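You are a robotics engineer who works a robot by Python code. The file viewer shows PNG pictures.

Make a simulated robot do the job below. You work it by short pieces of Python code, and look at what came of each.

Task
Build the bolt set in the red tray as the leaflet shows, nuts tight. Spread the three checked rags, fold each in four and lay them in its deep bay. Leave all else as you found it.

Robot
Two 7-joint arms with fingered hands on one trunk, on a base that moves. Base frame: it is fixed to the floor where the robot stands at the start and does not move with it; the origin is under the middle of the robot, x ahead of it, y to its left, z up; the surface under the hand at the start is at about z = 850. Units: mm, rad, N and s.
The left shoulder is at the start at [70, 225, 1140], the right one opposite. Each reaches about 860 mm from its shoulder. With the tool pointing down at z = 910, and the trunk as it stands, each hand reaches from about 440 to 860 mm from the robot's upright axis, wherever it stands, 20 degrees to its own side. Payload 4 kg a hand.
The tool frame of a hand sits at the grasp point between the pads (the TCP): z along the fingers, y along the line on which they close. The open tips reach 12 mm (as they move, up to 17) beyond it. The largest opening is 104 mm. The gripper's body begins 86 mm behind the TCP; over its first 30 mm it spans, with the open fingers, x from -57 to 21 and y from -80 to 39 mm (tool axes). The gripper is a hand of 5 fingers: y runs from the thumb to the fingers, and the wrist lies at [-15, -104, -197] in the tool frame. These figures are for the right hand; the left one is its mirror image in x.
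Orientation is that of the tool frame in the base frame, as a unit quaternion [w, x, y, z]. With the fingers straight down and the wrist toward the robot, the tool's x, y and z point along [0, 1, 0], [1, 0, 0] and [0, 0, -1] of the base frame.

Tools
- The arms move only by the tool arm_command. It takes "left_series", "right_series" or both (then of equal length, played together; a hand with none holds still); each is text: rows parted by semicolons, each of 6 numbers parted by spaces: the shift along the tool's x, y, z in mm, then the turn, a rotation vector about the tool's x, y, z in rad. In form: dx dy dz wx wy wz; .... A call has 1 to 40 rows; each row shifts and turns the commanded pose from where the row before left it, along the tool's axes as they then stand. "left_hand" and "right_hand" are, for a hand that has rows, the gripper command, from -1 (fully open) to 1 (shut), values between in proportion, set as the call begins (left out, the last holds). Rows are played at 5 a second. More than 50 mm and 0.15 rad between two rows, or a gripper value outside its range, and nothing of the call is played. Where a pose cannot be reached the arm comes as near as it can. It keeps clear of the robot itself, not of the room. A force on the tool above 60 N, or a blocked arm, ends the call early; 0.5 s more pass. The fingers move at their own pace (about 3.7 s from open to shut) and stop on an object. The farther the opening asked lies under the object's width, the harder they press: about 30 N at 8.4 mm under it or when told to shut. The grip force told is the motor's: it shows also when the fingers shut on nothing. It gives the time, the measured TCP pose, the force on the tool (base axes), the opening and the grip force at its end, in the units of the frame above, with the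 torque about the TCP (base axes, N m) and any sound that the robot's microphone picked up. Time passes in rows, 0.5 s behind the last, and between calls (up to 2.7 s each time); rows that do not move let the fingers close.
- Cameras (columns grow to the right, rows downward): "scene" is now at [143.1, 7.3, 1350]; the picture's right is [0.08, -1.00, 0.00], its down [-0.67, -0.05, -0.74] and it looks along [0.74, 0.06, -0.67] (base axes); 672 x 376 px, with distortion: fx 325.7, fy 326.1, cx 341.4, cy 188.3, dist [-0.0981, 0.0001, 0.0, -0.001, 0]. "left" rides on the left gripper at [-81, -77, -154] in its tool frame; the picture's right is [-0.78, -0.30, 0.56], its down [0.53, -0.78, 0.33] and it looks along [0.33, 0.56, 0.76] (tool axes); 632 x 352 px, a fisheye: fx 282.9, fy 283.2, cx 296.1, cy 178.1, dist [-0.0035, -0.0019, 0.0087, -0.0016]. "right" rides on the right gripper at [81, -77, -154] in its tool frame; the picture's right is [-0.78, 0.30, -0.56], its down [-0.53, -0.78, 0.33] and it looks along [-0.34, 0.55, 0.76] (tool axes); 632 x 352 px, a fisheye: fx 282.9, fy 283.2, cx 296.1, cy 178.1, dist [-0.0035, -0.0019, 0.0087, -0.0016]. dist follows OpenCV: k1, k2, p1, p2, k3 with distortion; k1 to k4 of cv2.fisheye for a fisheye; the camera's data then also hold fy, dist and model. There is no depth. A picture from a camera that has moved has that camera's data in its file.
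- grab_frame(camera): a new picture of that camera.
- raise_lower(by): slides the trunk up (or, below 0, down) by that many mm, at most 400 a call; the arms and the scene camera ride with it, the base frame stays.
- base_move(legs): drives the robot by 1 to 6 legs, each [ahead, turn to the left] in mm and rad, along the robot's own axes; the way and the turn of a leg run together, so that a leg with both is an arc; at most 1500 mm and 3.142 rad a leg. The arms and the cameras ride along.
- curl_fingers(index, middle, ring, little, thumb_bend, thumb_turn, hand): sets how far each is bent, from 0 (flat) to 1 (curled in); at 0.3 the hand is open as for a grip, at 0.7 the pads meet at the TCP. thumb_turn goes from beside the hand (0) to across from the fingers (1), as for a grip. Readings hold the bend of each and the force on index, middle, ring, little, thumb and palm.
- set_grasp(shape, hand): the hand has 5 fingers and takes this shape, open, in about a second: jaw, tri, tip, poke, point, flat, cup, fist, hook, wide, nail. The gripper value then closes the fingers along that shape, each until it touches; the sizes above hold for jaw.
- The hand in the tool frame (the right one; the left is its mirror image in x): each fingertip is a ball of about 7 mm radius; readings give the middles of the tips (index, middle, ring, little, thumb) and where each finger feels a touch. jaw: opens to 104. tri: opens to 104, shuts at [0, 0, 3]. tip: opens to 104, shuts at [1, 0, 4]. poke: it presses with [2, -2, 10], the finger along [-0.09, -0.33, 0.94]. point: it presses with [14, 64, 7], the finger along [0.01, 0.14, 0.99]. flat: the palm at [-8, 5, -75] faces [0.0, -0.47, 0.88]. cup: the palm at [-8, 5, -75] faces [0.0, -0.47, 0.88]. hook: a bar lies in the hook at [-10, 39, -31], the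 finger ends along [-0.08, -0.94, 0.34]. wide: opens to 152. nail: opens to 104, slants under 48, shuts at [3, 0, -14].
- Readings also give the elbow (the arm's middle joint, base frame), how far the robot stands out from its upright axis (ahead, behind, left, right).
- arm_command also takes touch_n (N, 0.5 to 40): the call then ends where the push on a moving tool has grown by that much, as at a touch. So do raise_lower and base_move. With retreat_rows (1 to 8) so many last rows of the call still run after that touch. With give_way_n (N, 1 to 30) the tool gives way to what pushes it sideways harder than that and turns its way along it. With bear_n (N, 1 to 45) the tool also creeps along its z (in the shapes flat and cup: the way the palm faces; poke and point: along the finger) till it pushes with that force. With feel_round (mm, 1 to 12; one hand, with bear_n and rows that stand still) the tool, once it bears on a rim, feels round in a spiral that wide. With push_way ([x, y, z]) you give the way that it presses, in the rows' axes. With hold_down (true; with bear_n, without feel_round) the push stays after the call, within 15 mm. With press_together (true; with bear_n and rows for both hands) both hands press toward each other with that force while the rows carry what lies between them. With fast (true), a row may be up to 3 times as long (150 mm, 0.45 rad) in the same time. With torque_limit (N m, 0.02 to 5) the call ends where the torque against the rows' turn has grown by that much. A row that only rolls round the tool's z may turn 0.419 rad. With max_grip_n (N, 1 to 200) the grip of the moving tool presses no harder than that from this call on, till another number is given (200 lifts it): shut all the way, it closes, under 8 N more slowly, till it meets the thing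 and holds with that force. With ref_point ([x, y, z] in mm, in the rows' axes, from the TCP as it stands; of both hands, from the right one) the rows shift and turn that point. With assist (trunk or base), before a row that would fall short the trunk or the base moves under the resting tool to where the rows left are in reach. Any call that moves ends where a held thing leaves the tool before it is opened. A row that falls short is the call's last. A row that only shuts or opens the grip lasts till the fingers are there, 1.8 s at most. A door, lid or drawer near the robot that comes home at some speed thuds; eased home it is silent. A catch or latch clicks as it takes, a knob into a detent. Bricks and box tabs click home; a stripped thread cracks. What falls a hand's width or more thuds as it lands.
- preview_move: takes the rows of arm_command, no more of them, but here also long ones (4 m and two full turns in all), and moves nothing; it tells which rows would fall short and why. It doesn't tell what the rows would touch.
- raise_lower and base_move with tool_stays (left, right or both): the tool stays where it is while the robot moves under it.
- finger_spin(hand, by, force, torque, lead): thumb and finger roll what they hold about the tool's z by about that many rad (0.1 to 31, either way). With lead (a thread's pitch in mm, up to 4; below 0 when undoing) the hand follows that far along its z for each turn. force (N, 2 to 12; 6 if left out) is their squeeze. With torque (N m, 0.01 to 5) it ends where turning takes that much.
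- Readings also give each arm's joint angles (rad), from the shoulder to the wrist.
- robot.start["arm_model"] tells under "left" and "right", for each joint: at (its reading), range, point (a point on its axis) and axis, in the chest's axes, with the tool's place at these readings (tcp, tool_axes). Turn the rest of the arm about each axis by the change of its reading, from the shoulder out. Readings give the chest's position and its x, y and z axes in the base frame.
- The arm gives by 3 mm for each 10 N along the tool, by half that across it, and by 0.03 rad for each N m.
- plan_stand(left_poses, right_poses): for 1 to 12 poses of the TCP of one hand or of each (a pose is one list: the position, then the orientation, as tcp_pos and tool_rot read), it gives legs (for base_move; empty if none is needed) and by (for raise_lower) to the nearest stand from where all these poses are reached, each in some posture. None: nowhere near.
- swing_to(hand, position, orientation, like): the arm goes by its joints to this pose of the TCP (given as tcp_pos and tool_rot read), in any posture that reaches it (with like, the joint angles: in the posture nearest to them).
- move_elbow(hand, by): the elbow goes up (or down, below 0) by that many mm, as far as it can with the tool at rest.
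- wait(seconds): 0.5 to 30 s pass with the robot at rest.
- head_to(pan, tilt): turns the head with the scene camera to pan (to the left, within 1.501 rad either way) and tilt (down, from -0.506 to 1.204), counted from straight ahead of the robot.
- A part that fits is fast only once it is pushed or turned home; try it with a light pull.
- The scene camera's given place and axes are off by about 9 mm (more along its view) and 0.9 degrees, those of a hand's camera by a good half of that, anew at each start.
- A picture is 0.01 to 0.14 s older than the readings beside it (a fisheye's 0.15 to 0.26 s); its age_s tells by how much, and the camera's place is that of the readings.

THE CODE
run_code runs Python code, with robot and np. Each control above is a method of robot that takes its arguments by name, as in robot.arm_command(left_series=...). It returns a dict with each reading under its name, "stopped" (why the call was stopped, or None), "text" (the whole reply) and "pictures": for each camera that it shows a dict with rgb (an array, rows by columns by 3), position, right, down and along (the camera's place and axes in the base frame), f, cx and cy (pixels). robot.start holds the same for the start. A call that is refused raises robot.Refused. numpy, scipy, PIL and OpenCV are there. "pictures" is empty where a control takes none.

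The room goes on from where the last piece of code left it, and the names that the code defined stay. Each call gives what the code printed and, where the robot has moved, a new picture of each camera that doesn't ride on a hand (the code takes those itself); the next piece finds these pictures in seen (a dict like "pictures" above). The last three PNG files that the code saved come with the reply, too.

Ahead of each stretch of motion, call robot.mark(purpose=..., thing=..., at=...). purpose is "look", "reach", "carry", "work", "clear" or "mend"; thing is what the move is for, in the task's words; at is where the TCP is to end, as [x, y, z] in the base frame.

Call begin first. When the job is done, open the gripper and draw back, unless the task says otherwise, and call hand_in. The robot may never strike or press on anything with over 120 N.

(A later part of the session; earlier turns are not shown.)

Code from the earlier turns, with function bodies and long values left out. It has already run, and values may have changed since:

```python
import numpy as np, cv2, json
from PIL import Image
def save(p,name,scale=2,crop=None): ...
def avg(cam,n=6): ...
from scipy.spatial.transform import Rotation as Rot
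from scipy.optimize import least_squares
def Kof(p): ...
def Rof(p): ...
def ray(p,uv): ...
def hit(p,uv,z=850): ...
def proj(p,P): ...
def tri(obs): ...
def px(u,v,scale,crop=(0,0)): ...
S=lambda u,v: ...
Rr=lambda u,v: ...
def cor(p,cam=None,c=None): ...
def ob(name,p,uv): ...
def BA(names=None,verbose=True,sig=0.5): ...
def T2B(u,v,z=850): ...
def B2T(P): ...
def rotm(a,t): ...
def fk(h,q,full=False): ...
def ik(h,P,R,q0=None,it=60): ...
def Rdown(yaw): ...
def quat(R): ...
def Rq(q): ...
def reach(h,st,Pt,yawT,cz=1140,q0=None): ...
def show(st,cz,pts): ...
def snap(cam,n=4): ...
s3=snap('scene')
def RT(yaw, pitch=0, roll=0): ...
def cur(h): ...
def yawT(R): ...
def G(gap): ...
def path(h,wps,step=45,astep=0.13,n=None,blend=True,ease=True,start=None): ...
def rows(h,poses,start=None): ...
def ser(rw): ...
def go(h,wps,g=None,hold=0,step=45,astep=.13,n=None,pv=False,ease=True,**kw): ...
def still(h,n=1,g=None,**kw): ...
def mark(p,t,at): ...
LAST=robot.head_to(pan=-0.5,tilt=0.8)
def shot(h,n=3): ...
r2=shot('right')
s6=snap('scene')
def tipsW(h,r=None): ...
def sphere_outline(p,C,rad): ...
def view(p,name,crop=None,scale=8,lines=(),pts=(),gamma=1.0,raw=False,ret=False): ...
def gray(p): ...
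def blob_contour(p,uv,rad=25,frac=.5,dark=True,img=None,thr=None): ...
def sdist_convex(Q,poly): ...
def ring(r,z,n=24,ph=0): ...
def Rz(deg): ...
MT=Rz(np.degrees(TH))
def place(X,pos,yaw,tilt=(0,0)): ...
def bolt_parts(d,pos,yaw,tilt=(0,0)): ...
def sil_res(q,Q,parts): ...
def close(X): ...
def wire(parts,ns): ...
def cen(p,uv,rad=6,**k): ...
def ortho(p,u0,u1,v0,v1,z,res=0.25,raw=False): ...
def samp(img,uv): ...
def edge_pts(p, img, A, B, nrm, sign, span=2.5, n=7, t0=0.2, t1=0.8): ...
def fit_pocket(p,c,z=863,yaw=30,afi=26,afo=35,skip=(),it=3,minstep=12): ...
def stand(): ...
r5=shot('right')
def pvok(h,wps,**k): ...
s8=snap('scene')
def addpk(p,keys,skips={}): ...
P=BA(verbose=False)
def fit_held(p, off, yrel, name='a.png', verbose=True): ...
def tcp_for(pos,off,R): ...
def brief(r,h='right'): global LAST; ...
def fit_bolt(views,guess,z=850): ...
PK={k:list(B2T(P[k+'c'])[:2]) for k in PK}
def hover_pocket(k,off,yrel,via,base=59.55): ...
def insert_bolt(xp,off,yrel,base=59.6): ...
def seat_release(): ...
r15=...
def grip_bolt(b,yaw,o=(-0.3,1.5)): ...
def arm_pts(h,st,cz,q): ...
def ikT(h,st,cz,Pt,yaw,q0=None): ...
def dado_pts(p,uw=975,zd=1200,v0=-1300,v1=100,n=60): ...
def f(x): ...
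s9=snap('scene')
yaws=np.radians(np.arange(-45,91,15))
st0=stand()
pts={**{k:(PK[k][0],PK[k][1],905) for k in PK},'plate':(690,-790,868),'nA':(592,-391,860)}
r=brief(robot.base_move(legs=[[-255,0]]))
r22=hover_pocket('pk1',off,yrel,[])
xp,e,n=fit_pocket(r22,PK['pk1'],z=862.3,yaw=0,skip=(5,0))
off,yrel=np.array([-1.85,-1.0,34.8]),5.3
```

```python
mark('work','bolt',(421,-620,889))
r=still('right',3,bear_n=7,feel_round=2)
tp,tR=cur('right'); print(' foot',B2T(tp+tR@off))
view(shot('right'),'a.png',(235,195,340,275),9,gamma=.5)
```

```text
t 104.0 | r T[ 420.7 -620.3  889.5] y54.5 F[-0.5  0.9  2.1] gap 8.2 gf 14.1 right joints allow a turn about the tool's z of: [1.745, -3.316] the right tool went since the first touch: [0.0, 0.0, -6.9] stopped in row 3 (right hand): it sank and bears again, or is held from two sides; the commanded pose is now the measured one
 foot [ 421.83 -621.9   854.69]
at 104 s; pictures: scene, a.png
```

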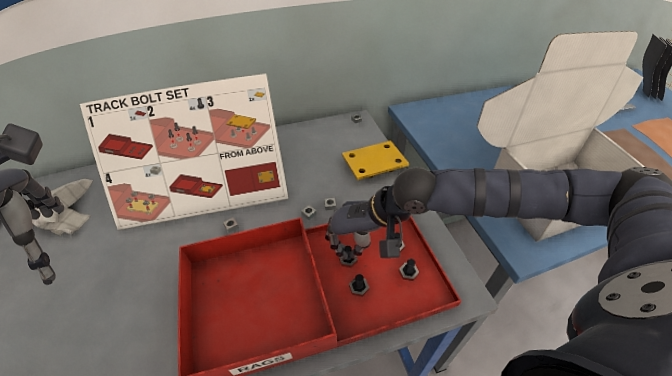

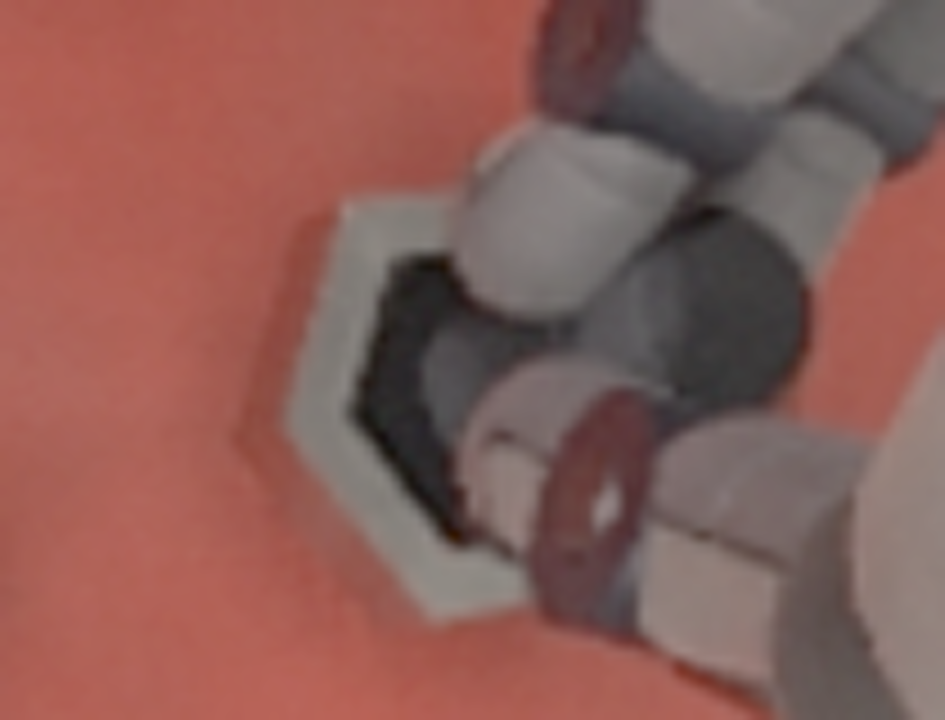

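```python
mark('clear','bolt',(421,-620,930)); still('right',2,g=G(32))
s10=snap('scene')
def yel(p): a=p['rgb'].astype(float); return (a[...,0]+a[...,1])/2-a[...,2]
for nm,p in (('s8',s8),('s9',s9)):
    Image.fromarray(ortho(p,610,770,-890,-690,872.5,.25)).save(nm+'.png')
Image.fromarray(np.hstack([ortho(p,610,770,-890,-690,872.5,.3) for p in (s9,r15,s6)])).save('a.png')
view(s9,'b.png',(385,170,500,255),12)
import os; os.remove('s8.png'); os.remove('s9.png')
```

```text
t 105.6 | r T[ 420.8 -620.3  888.4] y54.5 F[-0.4  1.2  1.4] gap 33.3 gf 0.1 right joints allow a turn about the tool's z of: [1.745, -3.316]
at 106 s; pictures: scene, b.png
```

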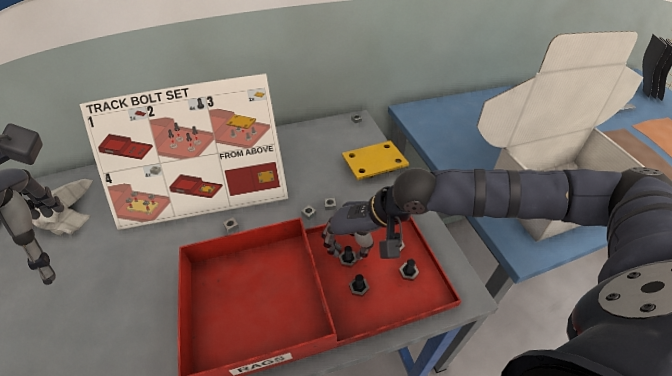

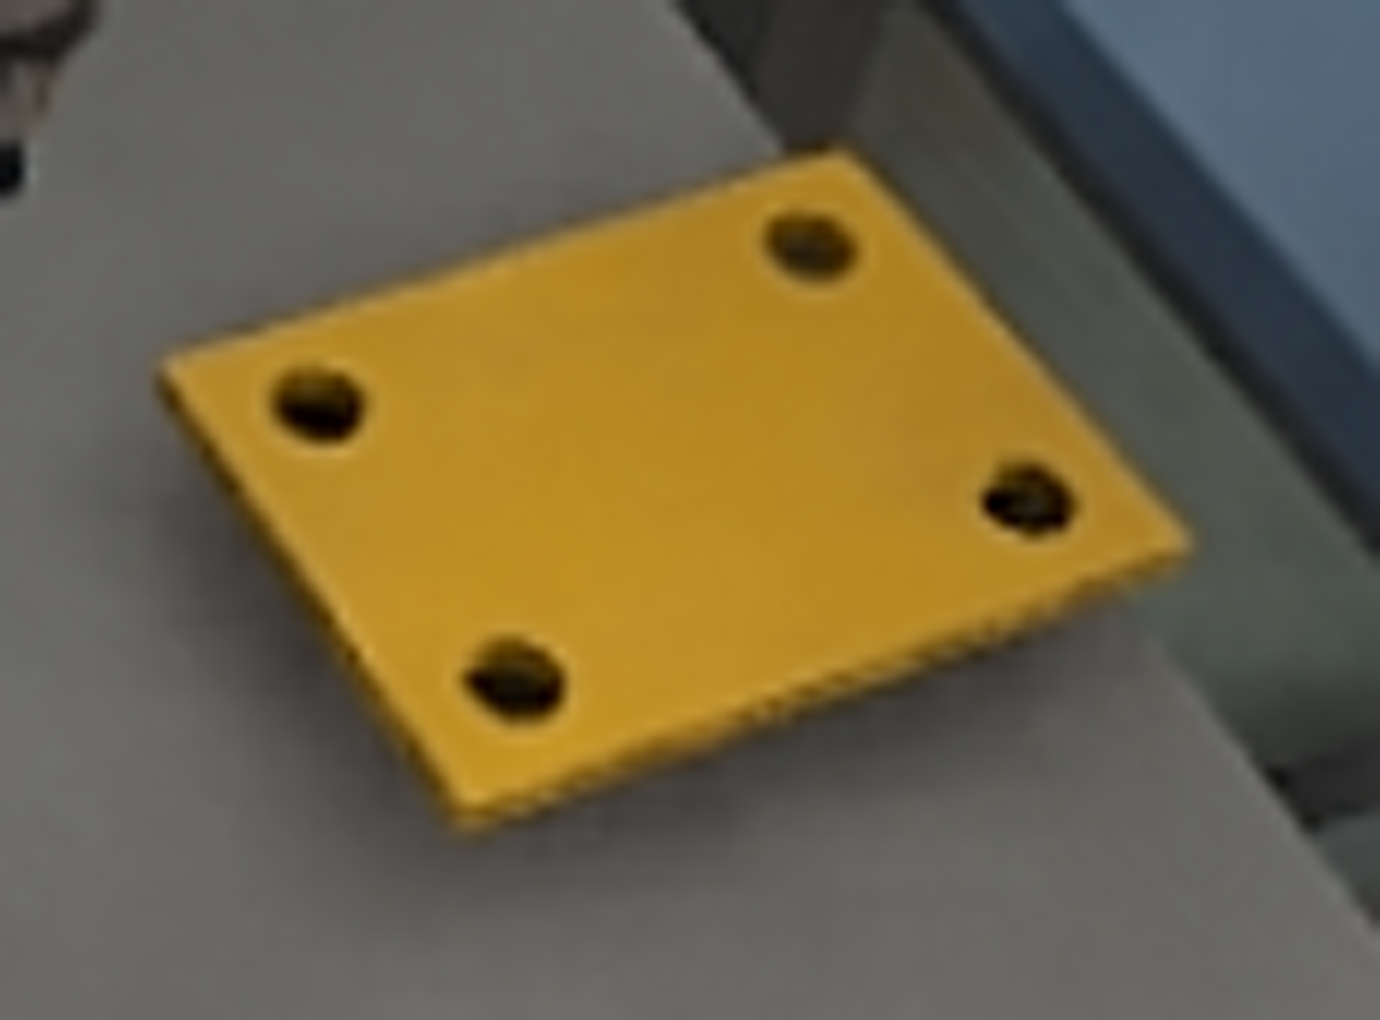

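View /workdir/runs/start0/a.png

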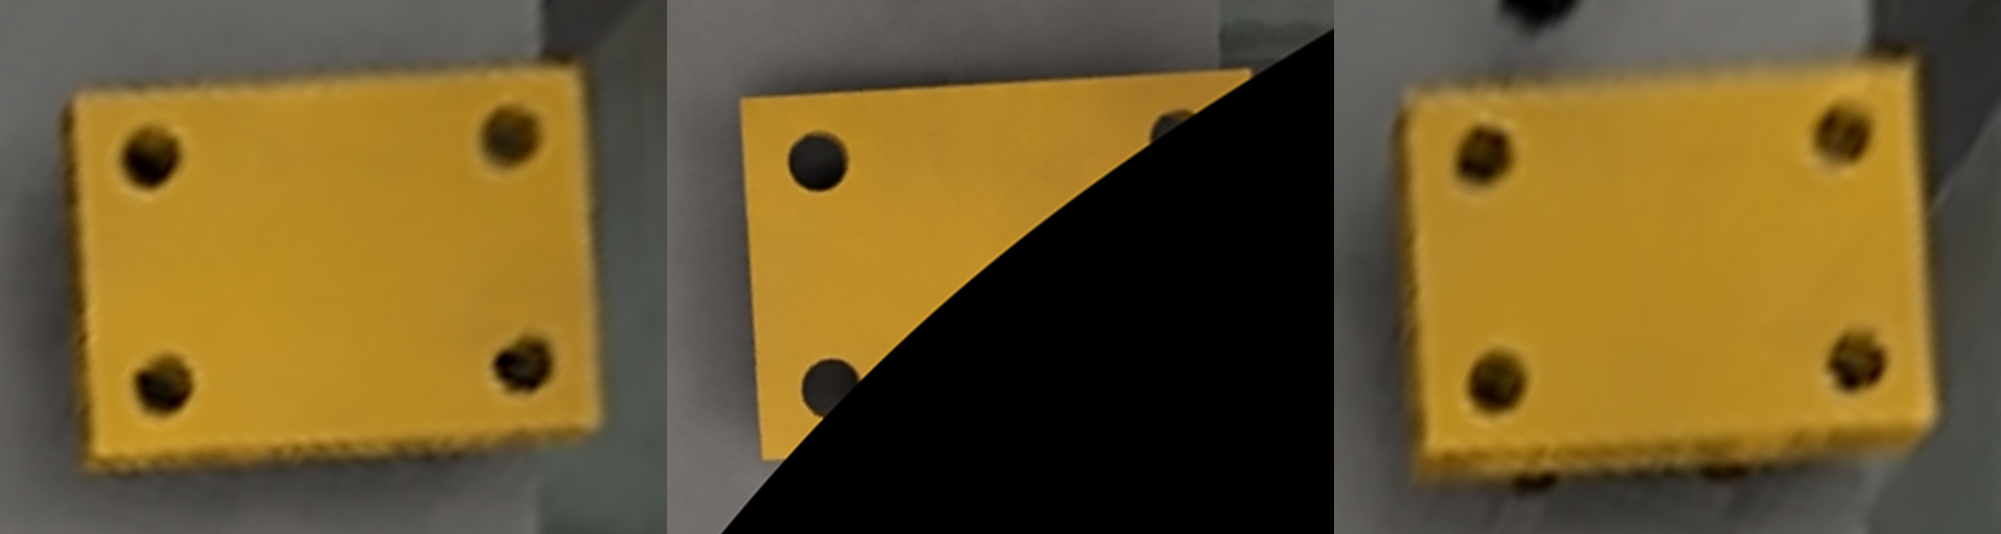

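```python
def fit_hole(p,c,z,r0=8.7,img=None,sign=1,span=3,minstep=8,it=2,angs=None):
    q=cor(p); img=p['rgb'].astype(float)@[.5,.5,0] if img is None else img; x=np.array([c[0],c[1],r0],float)
    for _ in range(it):
        E=[]
        for a in (np.arange(0,360,12) if angs is None else angs):
            nr=T2B(np.cos(np.radians(a)),np.sin(np.radians(a)),0); A=T2B(x[0],x[1],z)+nr*x[2]
            E+=[B2T(hit(q,uv,z))[:2] for uv,st in edge_pts(p,img,A,A,nr,sign,span=span,n=1) if st>minstep]
        if len(E)<6: return None,9,0
        E=np.array(E); o=least_squares(lambda x:np.linalg.norm(E-x[:2],axis=1)-x[2],x,loss='cauchy',f_scale=.25); x=o.x
    return x,round(float(np.median(np.abs(o.fun))),2),len(E)
for k in ('pl1','pl2','pl3','pl4'):
    print(k,B2T(P[k]))
    for nm,p in (('s9',s9),('s6',s6),('r15',r15),('r2',r2),('r5',r5)):
        uv=proj(cor(p),P[k])
        if 5<uv[1]<345: print('   ',nm,*fit_hole(p,B2T(P[k]),872.5))
C=lambda u,v:px(u,v,12,(385,170))
print(B2T(hit(cor(s9),[C(160,366),C(842,146),C(1192,538),C(466,808)],872.5)))
print(B2T(hit(cor(r15),[S(522,725),S(258,1037),S(917,1050)],872.5)))
for z in (868,866,864): print(z,B2T(hit(cor(s9),C(466,838),z)))
```

```text
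pl1 [ 723.1  -734.78  872.72]
    s9 [ 723.   -735.24    8.57] 0.27 30
    s6 [ 723.54 -734.83    8.23] 0.26 30
    r15 [ 721.56 -735.24    8.87] 0.09 30
    r2 [ 723.09 -735.94    8.91] 0.08 30
    r5 [ 722.86 -735.14    8.75] 0.13 30
pl2 [ 729.04 -842.21  873.42]
    s9 [ 729.18 -843.      8.7 ] 0.23 30
    s6 [ 729.44 -842.43    8.12] 0.31 30
    r2 [ 729.17 -844.53    8.86] 0.12 30
    r5 [ 729.12 -843.3     8.73] 0.1 30
pl3 [ 660.61 -846.    873.82]
    s9 [ 660.72 -847.09    8.26] 0.31 30
    s6 [ 661.69 -846.82    8.37] 0.16 30
pl4 [ 654.4  -738.02  873.7 ]
    s9 [ 654.57 -739.15    8.51] 0.17 30
    s6 [ 655.33 -738.75    8.71] 0.17 30
    r15 [ 653.36 -739.36    9.08] 0.03 17
[[ 740.82 -711.56  872.5 ]
 [ 751.02 -863.67  872.5 ]
 [ 643.04 -870.62  872.5 ]
 [ 633.12 -718.29  872.5 ]]
[[ 740.69 -712.22  872.5 ]
 [ 632.49 -719.43  872.5 ]
 [ 749.01 -865.62  872.5 ]]
868 [ 630.28 -717.68  868.  ]
866 [ 631.45 -718.67  866.  ]
864 [ 632.62 -719.67  864.  ]
at 106 s; pictures: none, as the robot has not moved
```

```python
t=B2T(cur('right')[0])
PL=np.array([691.5,-791.3]); R=RT(3.4)
tg=tcp_for([PL[0],PL[1],868.5],[-6,0,3],R); print(tg)
w=[((t[0],t[1],925),None),((480,-660,955),RT(42)),((tg[0]-3,tg[1],940),R)]
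if pvok('right',w+[(tg,R)]):
    mark('reach','yellow plate',tg)
    go('right',w,g=G(104))
    r=brief(robot.set_grasp(shape='wide',hand='right')); print(r['right_fingertips'])
    r23=shot('right'); view(r23,'a.png',None,2.5,gamma=.8); s11=snap('scene')
```

```text
[ 691.14 -785.31  871.5 ]
t 108.0 | r T[ 687.9 -786.   940.7] y3.2 F[-0.7  2.   1. ] gap 98.3 gf 0.0 right joints allow a turn about the tool's z of: [1.571, -0.873]
t 108.9 | r T[ 687.6 -785.4  939.7] y3.2 F[-0.4  2.1  1.8] gap 151.5 gf 0.0
[[6.2, 82.0, -13.5], [-10.6, 81.7, -12.7], [-30.4, 77.8, -13.8], [-45.9, 69.3, -29.2], [0.5, -83.5, -15.0]]
at 109 s; pictures: scene, a.png
```

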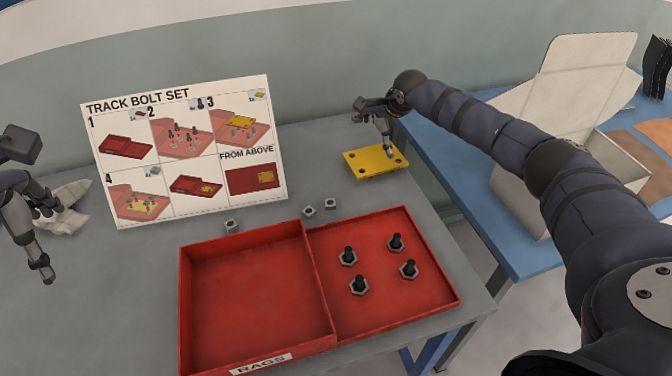

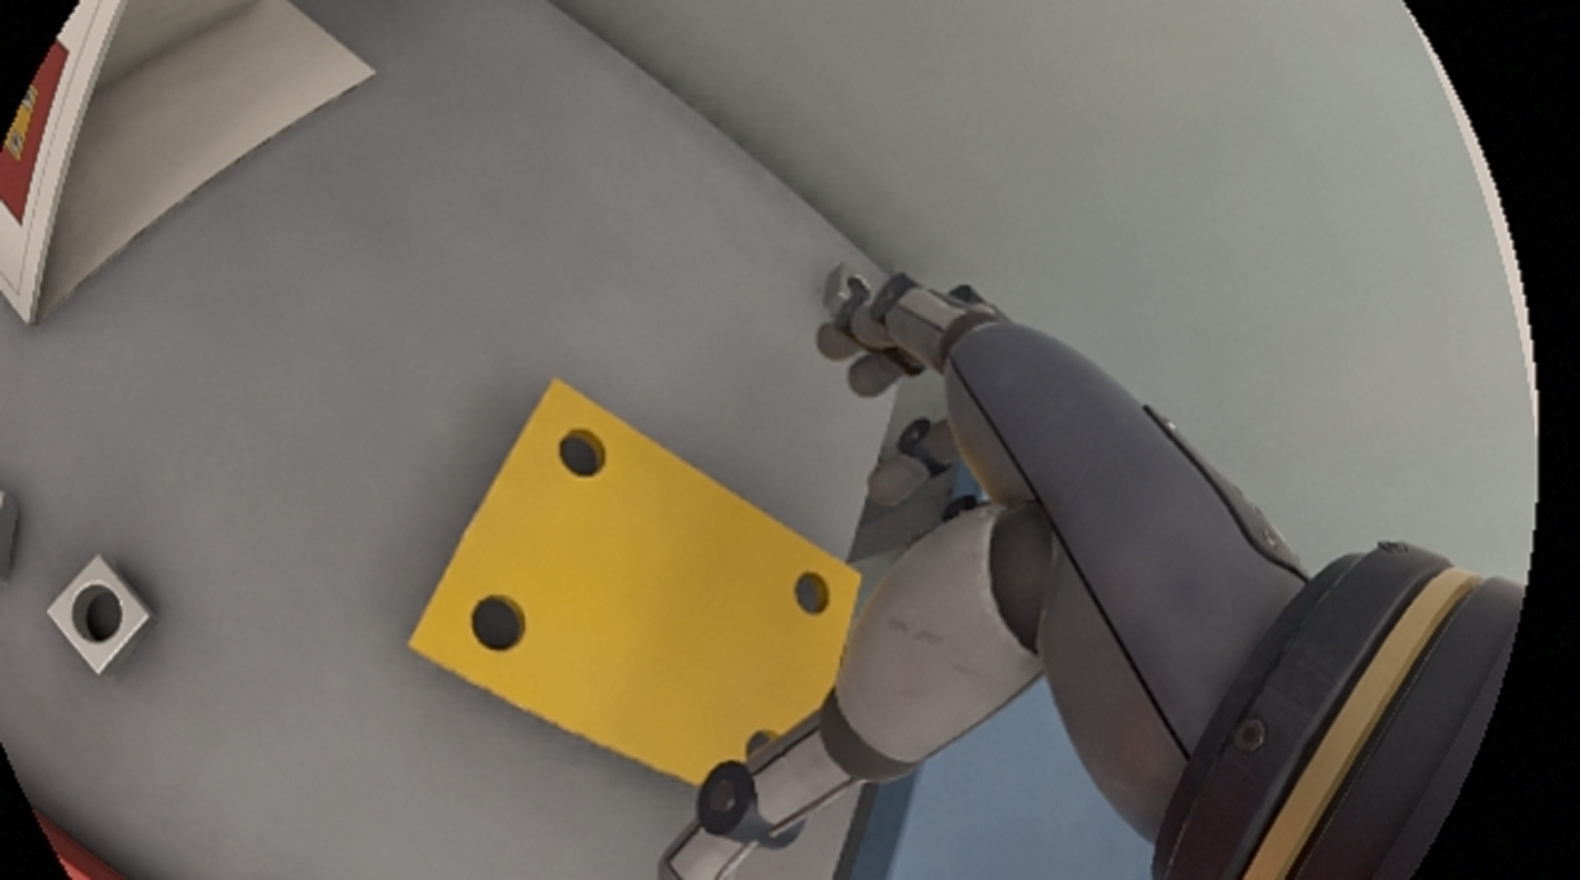

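```python
PD=dict(a=54.25,b=76.5,ha=34.2,hb=54.2)
def fit_plate(p,c,yaw,z,holes=((1,1),(-1,1),(1,-1)),edges=True,name=None,free=False):
    q=cor(p); img=yel(p); x=np.array([c[0],c[1],yaw,z],float); 
    for it in range(3):
        E=[]
        for (i,j) in holes:
            cc=place(np.array([[i*PD['ha'],j*PD['hb'],0]]),[x[0],x[1],x[3]],x[2])[0]
            for a in range(0,360,15):
                nr=np.array([np.cos(np.radians(a)),np.sin(np.radians(a)),0]); 
                if nr@(cc-q['position'])>8: continue   # only the rim side without a visible bore wall
                A=cc+nr*8.9
                E+=[('h',(i,j),uv) for uv,st in edge_pts(p,img,A,A,nr,1,span=2.5,n=1) if st>15]
        for (n0,n1,lo,hi) in ((0,1,-45,45),(1,0,25,70),(-1,0,20,70),(1,0,-72,-50)):
            d=np.array([n0*PD['a'],n1*PD['b'],0]); e=np.array([abs(n1),abs(n0),0.])
            A,B=place(np.array([d+e*lo,d+e*hi]),[x[0],x[1],x[3]],x[2]); nr=place(np.array([[n0,n1,0.]]),[0,0,0],x[2])[0]
            if nr@(q['position']-A)>5: continue
            E+=[('e',(n0,n1),uv) for uv,st in edge_pts(p,img,A,B,nr,-1,span=2.5,n=10,t0=0,t1=1) if st>15]
        def f(y):
            zz=y[3] if free else z; X=(B2T(hit(q,np.array([e[2] for e in E]),zz))-[y[0],y[1],zz])@Rz(y[2]); out=[]
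            for (k,(i,j),_),Xi in zip(E,X):
                out.append(np.hypot(Xi[0]-i*PD['ha'],Xi[1]-j*PD['hb'])-8.9 if k=='h' else (i*Xi[0]-PD['a'] if i else j*Xi[1]-PD['b']))
            return np.r_[out,(y[3]-z)*.01]
        o=least_squares(f,x,loss='cauchy',f_scale=.3); x=o.x
    print('plate',x,'med %.2f'%np.median(np.abs(o.fun)),len(E))
    if name:
        L=[close(place(np.array([[i*PD['a'],j*PD['b'],0] for i,j in ((1,1),(1,-1),(-1,-1),(-1,1))]),[x[0],x[1],x[3]],x[2]))]
        L=[np.concatenate([np.linspace(L[0][k],L[0][k+1],12) for k in range(4)])]
        L+=[close(place(ring(8.9,0)+[i*PD['ha'],j*PD['hb'],0],[x[0],x[1],x[3]],x[2])) for i in (1,-1) for j in (1,-1)]
        view(p,name,(100,70,440,352),5,L,gamma=.8)
    return x
pl=fit_plate(r23,PL,3.4,872.5); fit_plate(r23,PL,3.4,872.5,free=True)
R=RT(pl[2]); tg=tcp_for([pl[0],pl[1],868.5],[-6,0,2],R); print(tg)
r=go('right',[(tg+[0,0,30],R),(tg+[0,0,6],R)],g=1-122/76,step=20,hold=2); print(r['right_fingertips'])
r24=shot('right'); pl=fit_plate(r24,pl,pl[2],872.5,name='a.png')
```

```text
plate [ 691.81 -791.31    3.36  872.5 ] med 0.08 57
plate [ 692.07 -791.42    3.38  872.04] med 0.06 57
[ 691.46 -785.32  870.5 ]
t 110.6 | r T[ 692.2 -785.   876.7] y3.7 F[1.  1.6 1.9] gap 121.4 gf 0.0 right joints allow a turn about the tool's z of: [1.396, -0.698]
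[[5.7, 68.1, -1.5], [-11.4, 68.5, -0.5], [-26.6, 68.7, -5.2], [-43.7, 66.0, -24.8], [0.0, -68.0, -3.4]]
plate [ 692.12 -791.34    3.35  872.5 ] med 0.04 37
at 111 s; pictures: scene, a.png
```

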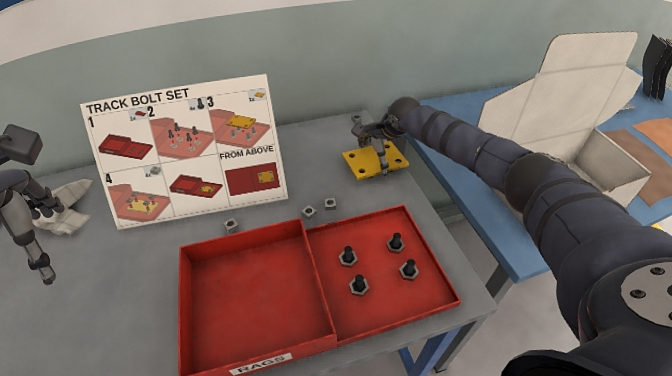

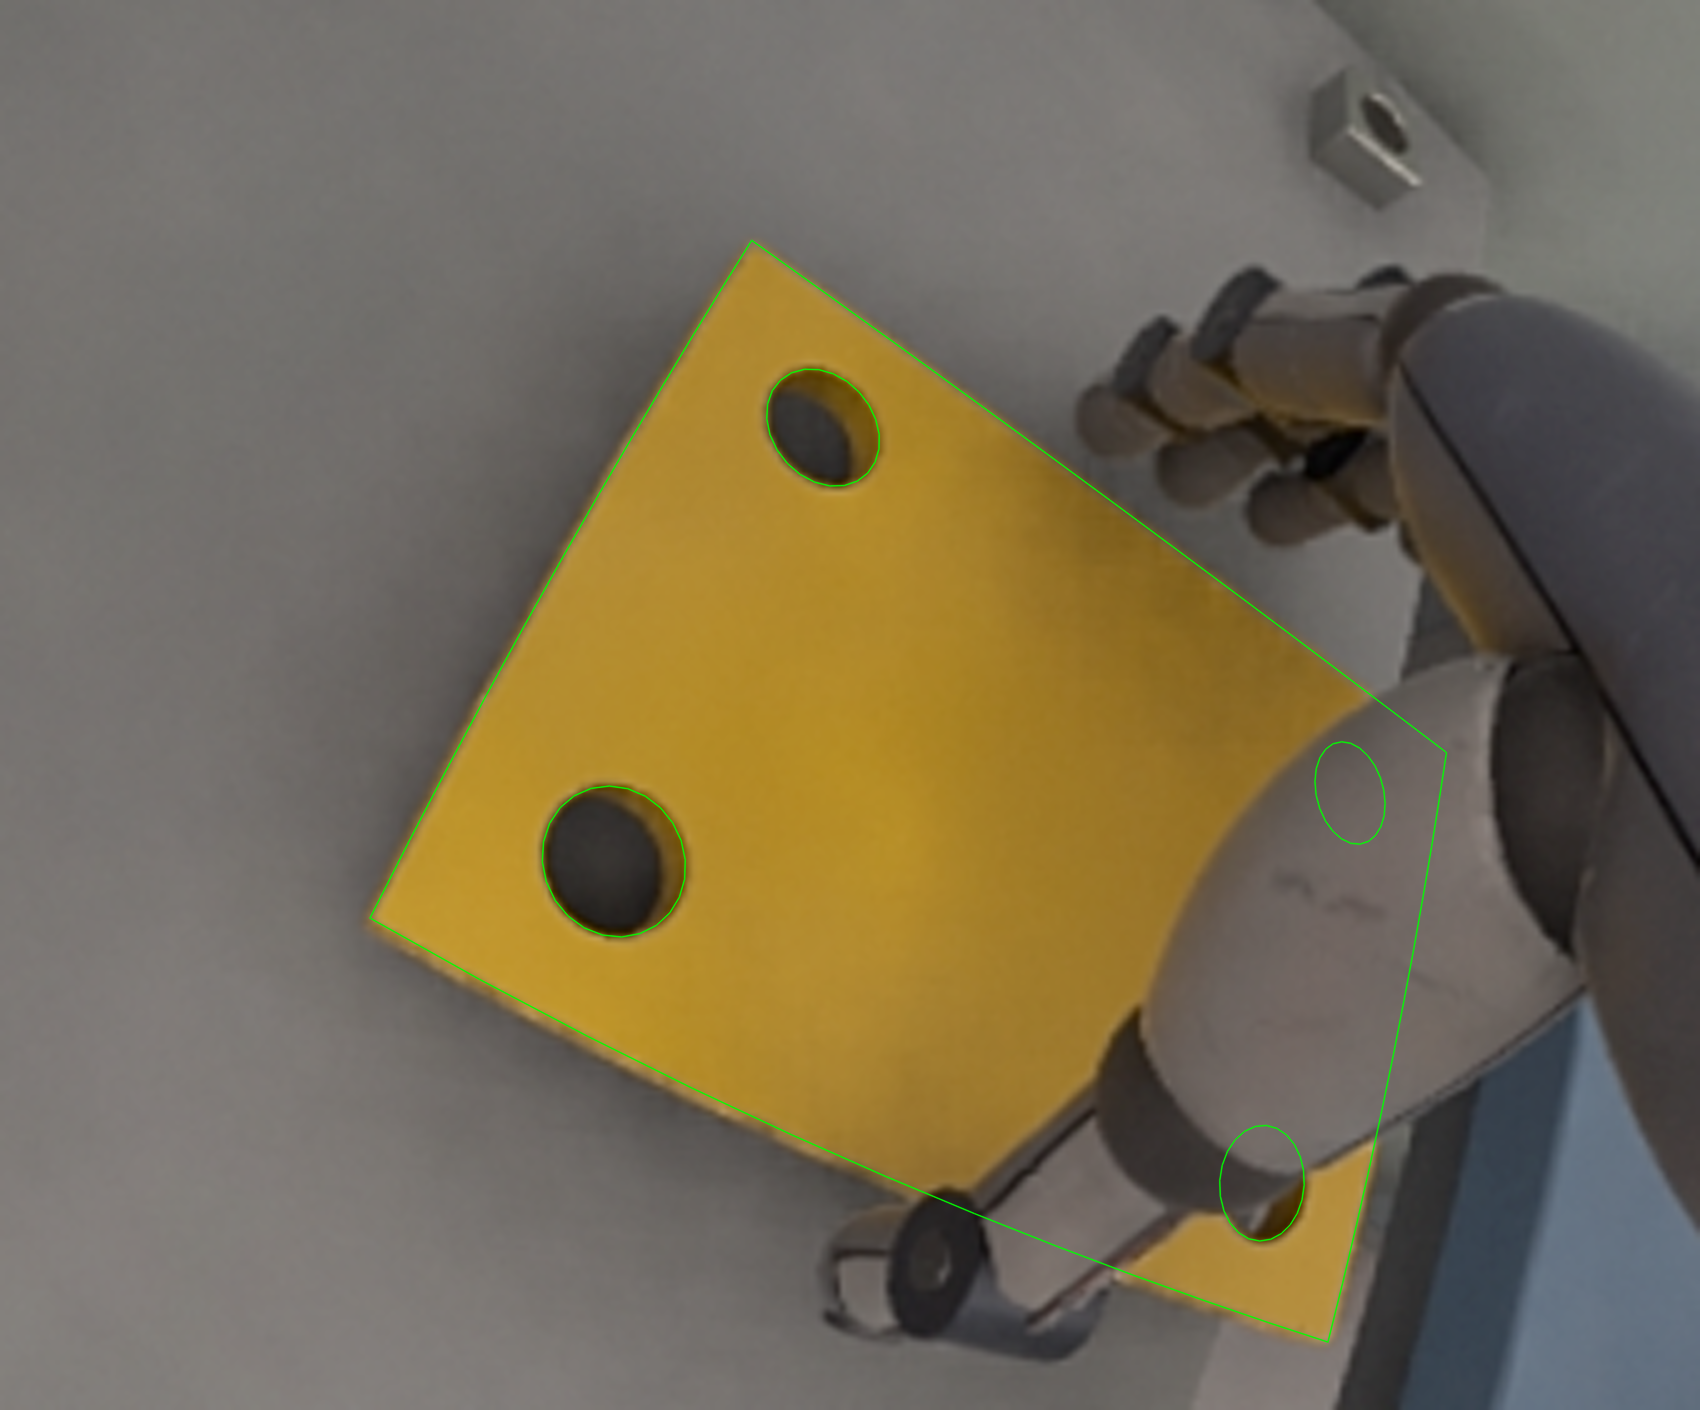

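```python
R=RT(pl[2]); tg=tcp_for([pl[0],pl[1],869],[-6,0,0],R)
r=go('right',[(tg,R)],g=1-118/76,step=8,hold=1)
r=still('right',4,g=1,max_grip_n=28); print(r['right_fingertips'],r['right_finger forces'])
r25=shot('right'); pl=fit_plate(r25,pl,pl[2],872.5,name='a.png',free=True)
```

```text
t 111.4 | r T[ 691.6 -786.2  869.3] y3.2 F[0.  2.3 1.8] gap 116.5 gf 0.0 right joints allow a turn about the tool's z of: [1.396, -0.698]
t 113.1 | r T[ 691.3 -785.3  872.3] y3.1 F[0.4 2.3 4.8] gap 102.3 gf 28.2 right joints allow a turn about the tool's z of: [1.396, -0.698]
[[6.2, 59.5, 2.8], [-10.7, 57.4, 3.8], [-27.9, 57.3, -0.3], [-43.5, 54.0, -17.0], [0.3, -62.2, 1.2]] [20.9, 6.3, 3.1, 0.1, 28.5, 0.0]
plate [ 689.65 -790.9     3.19  872.45] med 0.04 36
at 113 s; pictures: scene, a.png
```

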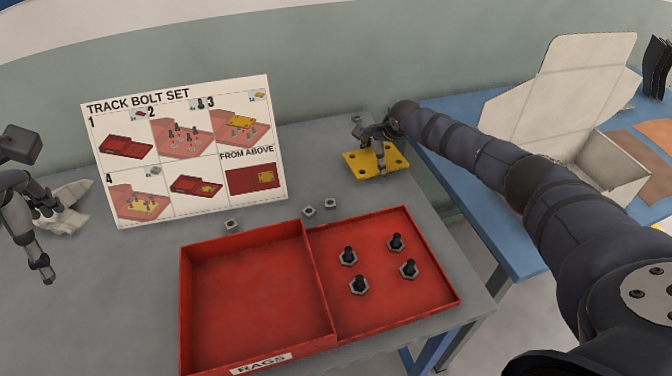

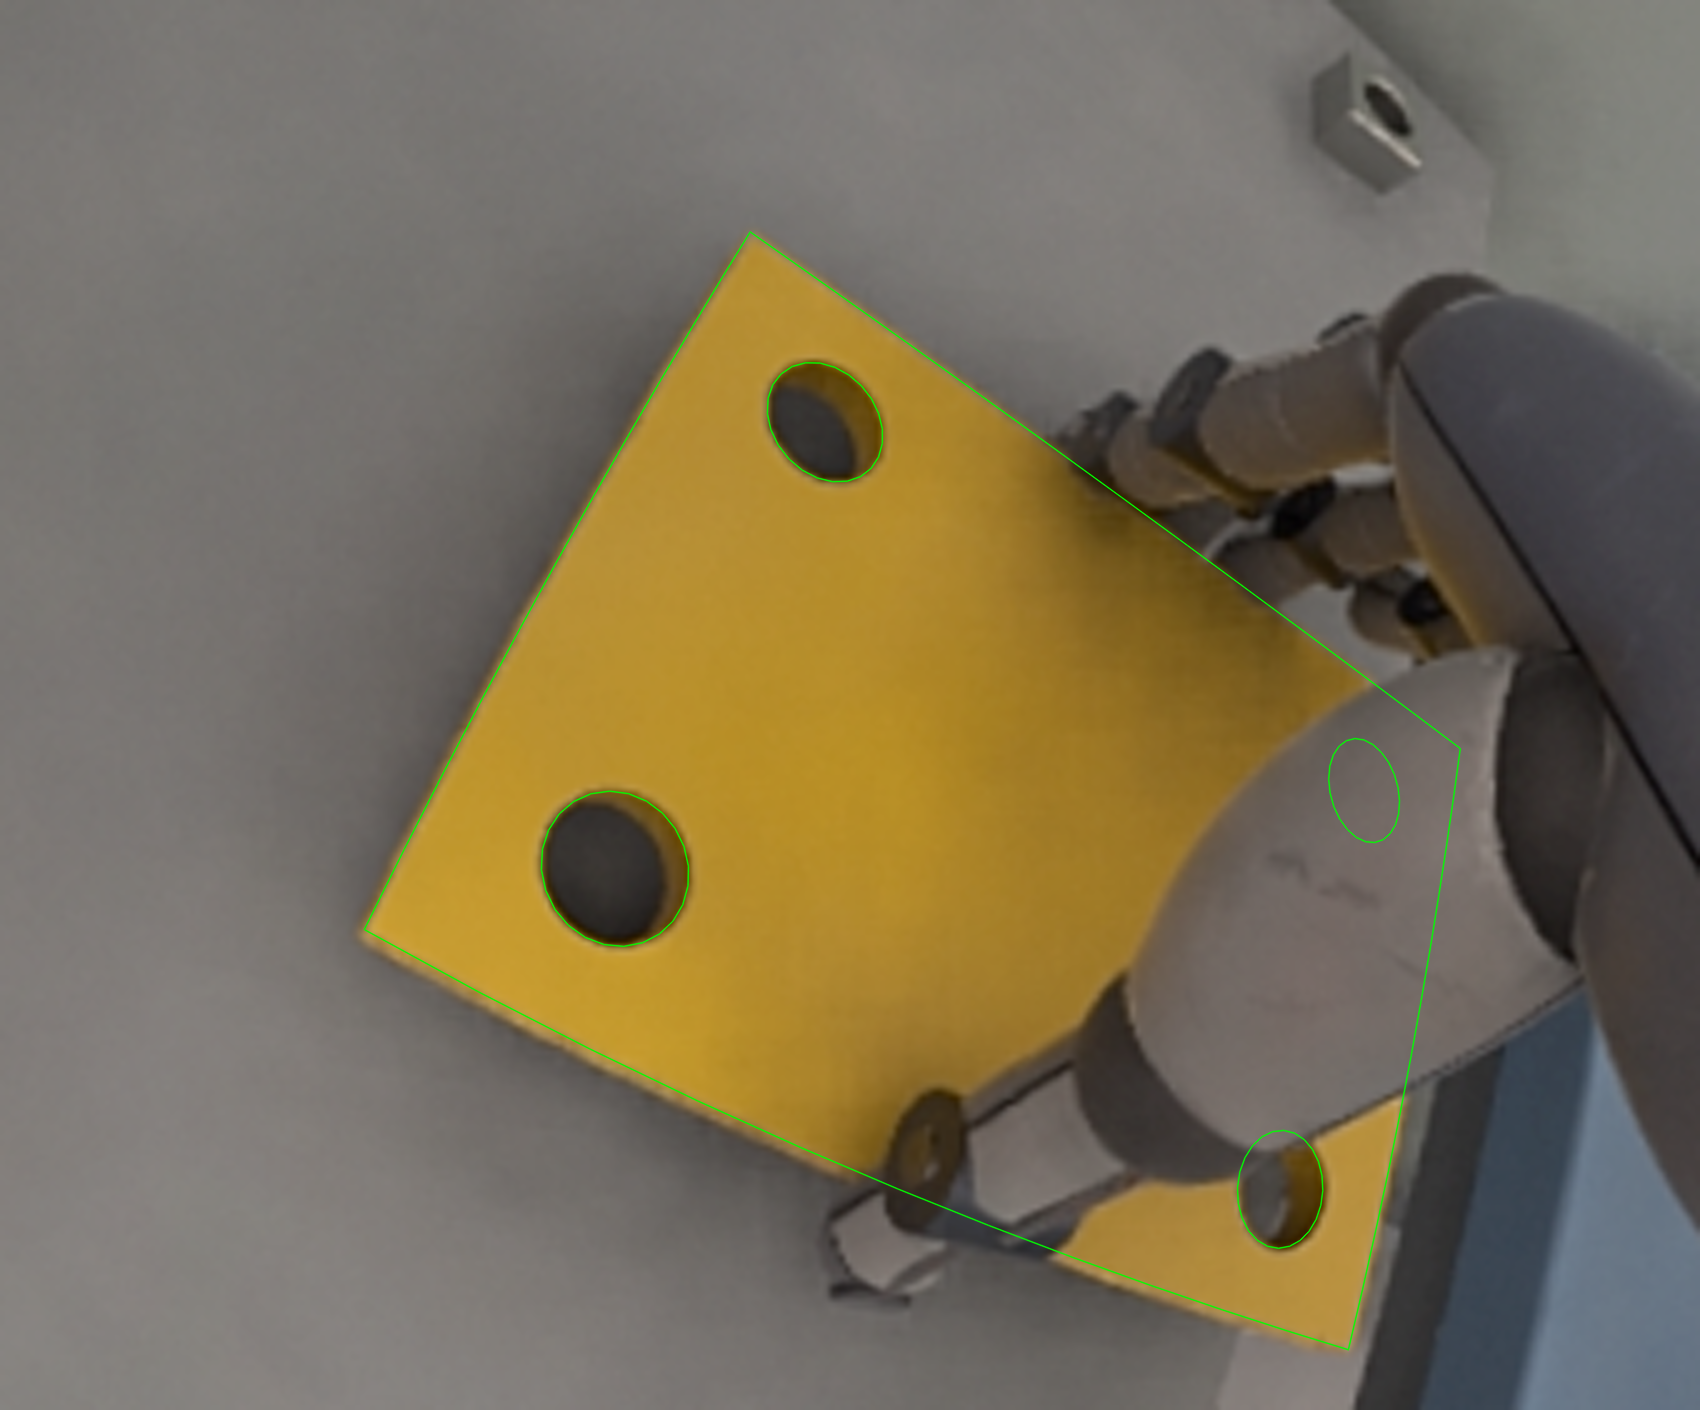

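```python
def plate6(p,x0,name=None,holes=((1,1),(-1,1),(1,-1),(-1,-1))):
    q=cor(p); img=yel(p); x=np.array(x0,float)
    def pose(x): 
        Rm=MT@Rot.from_rotvec([np.radians(x[4]),np.radians(x[5]),0]).as_matrix()@Rz(x[3]); return MT@x[:3],Rm
    for it in range(4):
        C,Rm=pose(x); W=lambda X:np.array(X,float)@Rm.T+C; E=[]; sp=4 if it==0 else 2
        for (i,j) in holes:
            cc=W([i*PD['ha'],j*PD['hb'],0])
            for a in range(0,360,12):
                nr=Rm@[np.cos(np.radians(a)),np.sin(np.radians(a)),0]; A=cc+nr*8.9
                dz=0 if nr@(A-q['position'])<0 else -8
                A=A+Rm[:,2]*dz
                if dz<0:
                    X=A+(q['position']-A)*(8/((q['position']-A)@Rm[:,2]))
                    if np.linalg.norm(X-cc)>8.0: continue
                for uv,st in edge_pts(p,img,A,A,nr,1,span=sp,n=1):
                    if st>(12 if dz==0 else 8) and (dz==0): E.append(('h',(i,j),uv,dz))
        for (n0,n1,lo,hi) in ((0,1,-48,48),(1,0,28,72),(-1,0,22,72),(1,0,-74,-55),(-1,0,-72,-30),(0,-1,-50,-25)):
            d=np.array([n0*PD['a'],n1*PD['b'],0]); e=np.array([abs(n1),abs(n0),0.]); nr=Rm@[n0,n1,0]
            dz=0 if nr@(q['position']-W(d))<0 else -8
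            A,B=W([d+e*lo+[0,0,dz],d+e*hi+[0,0,dz]])
            E+=[('e',(n0,n1),uv,dz) for uv,st in edge_pts(p,img,A,B,nr,-1,span=sp,n=10,t0=0,t1=1) if st>14]
        D=ray(q,np.array([e[2] for e in E])); dzs=np.array([e[3] for e in E])
        def f(y):
            C,Rm=pose(y); o=Rm.T@(q['position']-C); d=D@Rm; X=o+d*((dzs-o[2])/d[:,2])[:,None]
            return np.array([np.hypot(Xi[0]-i*PD['ha'],Xi[1]-j*PD['hb'])-8.9 if k=='h' else (i*Xi[0]-PD['a'] if i else j*Xi[1]-PD['b']) for (k,(i,j),_,_),Xi in zip(E,X)])
        o=least_squares(f,x,loss='cauchy',f_scale=.2); x=o.x
    print('plate',x,'med %.2f'%np.median(np.abs(o.fun)),len(E))
    C,Rm=pose(x); W=lambda X:np.array(X,float)@Rm.T+C
    if name:
        L=close(W([[i*PD['a'],j*PD['b'],0] for i,j in ((1,1),(1,-1),(-1,-1),(-1,1))]))
        L=[np.concatenate([np.linspace(L[k],L[k+1],12) for k in range(4)])]+[close(W(ring(8.9,0)+[i*PD['ha'],j*PD['hb'],0])) for i in (1,-1) for j in (1,-1)]
        view(p,name,(100,70,440,352),4,L,gamma=.8)
    tp,tR=p['tcp']
    return x,(tR.T@(C-tp),tR.T@Rm)
x,_=plate6(r24,[692,-791.3,872.5,3.35,0,0])
x,rel0=plate6(r25,[689.6,-790.9,872.5,3.2,0,0])
t=B2T(cur('right')[0]); mark('carry','yellow plate',(387,-670,873))
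r=go('right',[(t+[0,0,55],None)],step=15,hold=1); print(r['right_fingertips'],r['right_finger forces'])
r26=shot('right'); x,rel=plate6(r26,np.r_[B2T(r26['tcp'][0]+r26['tcp'][1]@rel0[0]),3.2,0,0],'a.png'); print(rel[0],rel0[0])
```

```text
plate [ 692.62 -791.75  871.95    3.23   -0.85   -0.78] med 0.15 80
plate [ 689.85 -791.17  872.29    2.99   -0.62   -0.39] med 0.12 85
t 114.3 | r T[ 690.9 -786.5  917.6] y3.1 F[-0.8  2.7 -1.2] gap 17.2 gf 0.0 right joints allow a turn about the tool's z of: [1.396, -0.698] stopped in row 5 (right hand): the held thing left the tool; the commanded pose is now the measured one
[[6.4, 9.6, 4.9], [-10.8, 31.0, 4.4], [-27.2, 49.7, 0.6], [-42.4, 40.7, -11.5], [-1.1, -10.0, 3.4]] [0.0, 0.1, 0.0, 0.1, 0.0, 0.0]
Traceback (most recent call last):
  File "code53", line 41, in <module>
    r26=shot('right'); x,rel=plate6(r26,np.r_[B2T(r26['tcp'][0]+r26['tcp'][1]@rel0[0]),3.2,0,0],'a.png'); print(rel[0],rel0[0])
                             ~~~~~~^^^^^^^^^^^^^^^^^^^^^^^^^^^^^^^^^^^^^^^^^^^^^^^^^^^^^^^^^^^^^^^^^^^^^
  File "code53", line 24, in plate6
    D=ray(q,np.array([e[2] for e in E])); dzs=np.array([e[3] for e in E])
  File "code3", line 11, in ray
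    n=cv2.fisheye.undistortPoints(uv,Kof(p),np.array(p['dist'],float)).reshape(-1,2)
      ^^^^^^^^^^^^^^^^^^^^^^^^^^^^^^^^^^^^^^^^^^^^^^^^^^^^^^^^^^^^^^^^^^^^^^^^
AttributeError: 'NoneType' object has no attribute 'reshape'
at 114 s; pictures: scene
```

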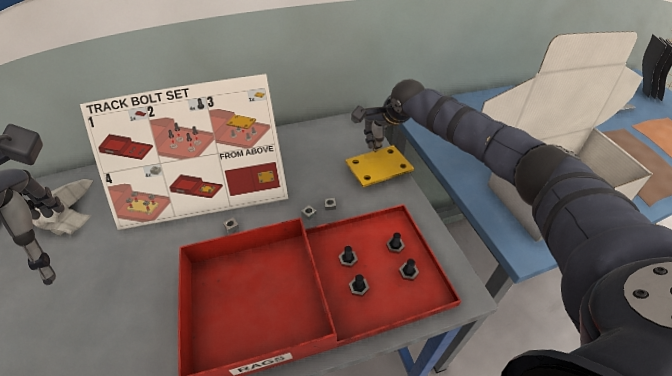

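```python
r26=shot('right'); view(r26,'a.png',None,2.5,gamma=.8)
s12=snap('scene'); view(s12,'b.png',(325,120,435,205),12,gamma=.8)
print(LAST['right_fingertips'])
```

```text
[[6.4, 9.6, 4.9], [-10.8, 31.0, 4.4], [-27.2, 49.7, 0.6], [-42.4, 40.7, -11.5], [-1.1, -10.0, 3.4]]
at 115 s; pictures: a.png, b.png
```

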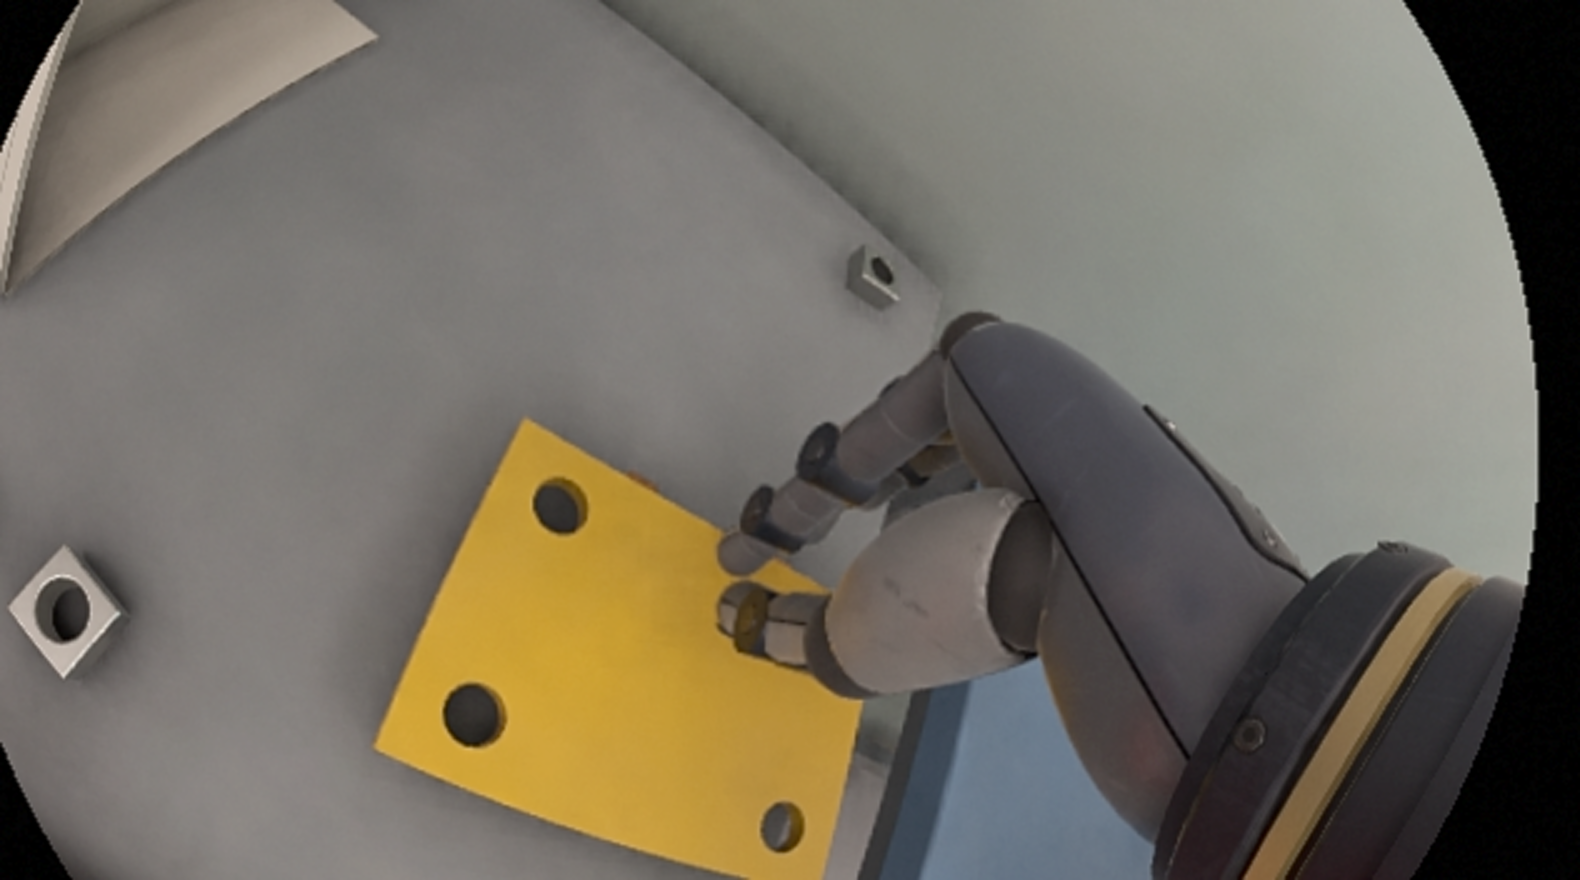

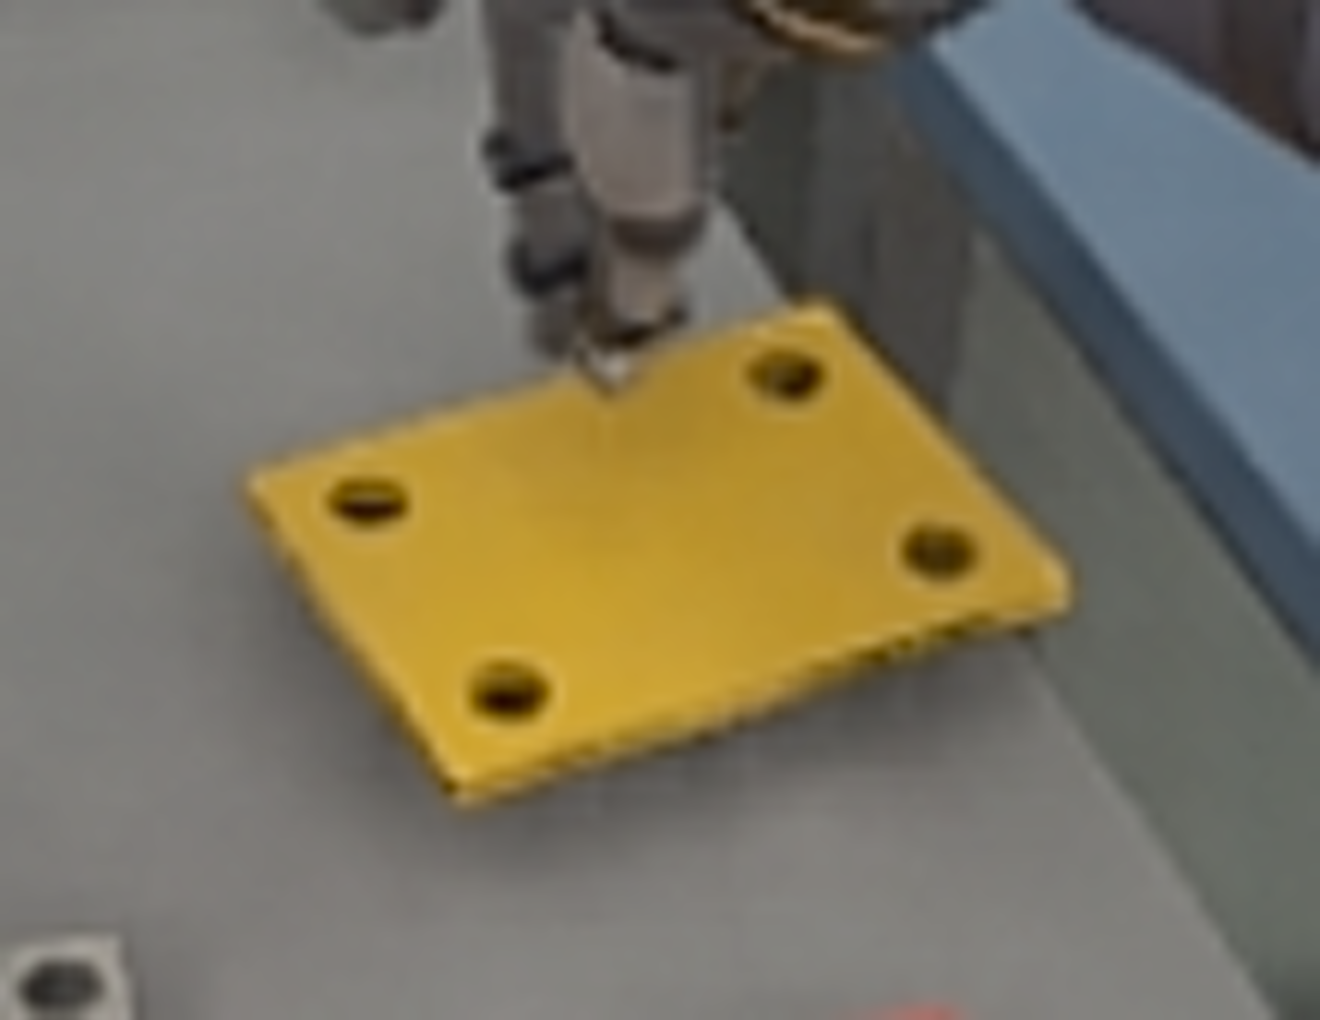

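```python
g=B2T(hit(cor(r26),[Rr(559,505),Rr(474,714),Rr(782,827)],872.5)); print(g)
c=(g[0]+g[2])/2; yw=np.degrees(np.arctan2(*(g[0]-g[1])[1::-1]))
x,_=plate6(r26,[c[0],c[1],872.5,yw,0,0],holes=((1,1),(-1,1),(-1,-1)))
pl=fit_plate(r26,c,yw,872.5,holes=((1,1),(-1,1),(-1,-1)),free=True)
Image.fromarray(np.hstack([ortho(r26,690,760,-850,-720,864.5,.15),ortho(s3,610,680,-850,-720,850,.15)])).save('a.png')
view(r26,'b.png',(225,165,295,225),16,gamma=.7)
```

```text
[[ 694.43 -735.44  872.5 ]
 [ 626.72 -742.87  872.5 ]
 [ 637.65 -851.1   872.5 ]]
plate [ 666.12 -793.5   872.81    5.97   -0.2    -0.44] med 0.08 80
plate [ 666.05 -793.33    5.97  873.1 ] med 0.05 58
at 115 s; pictures: a.png, b.png
```

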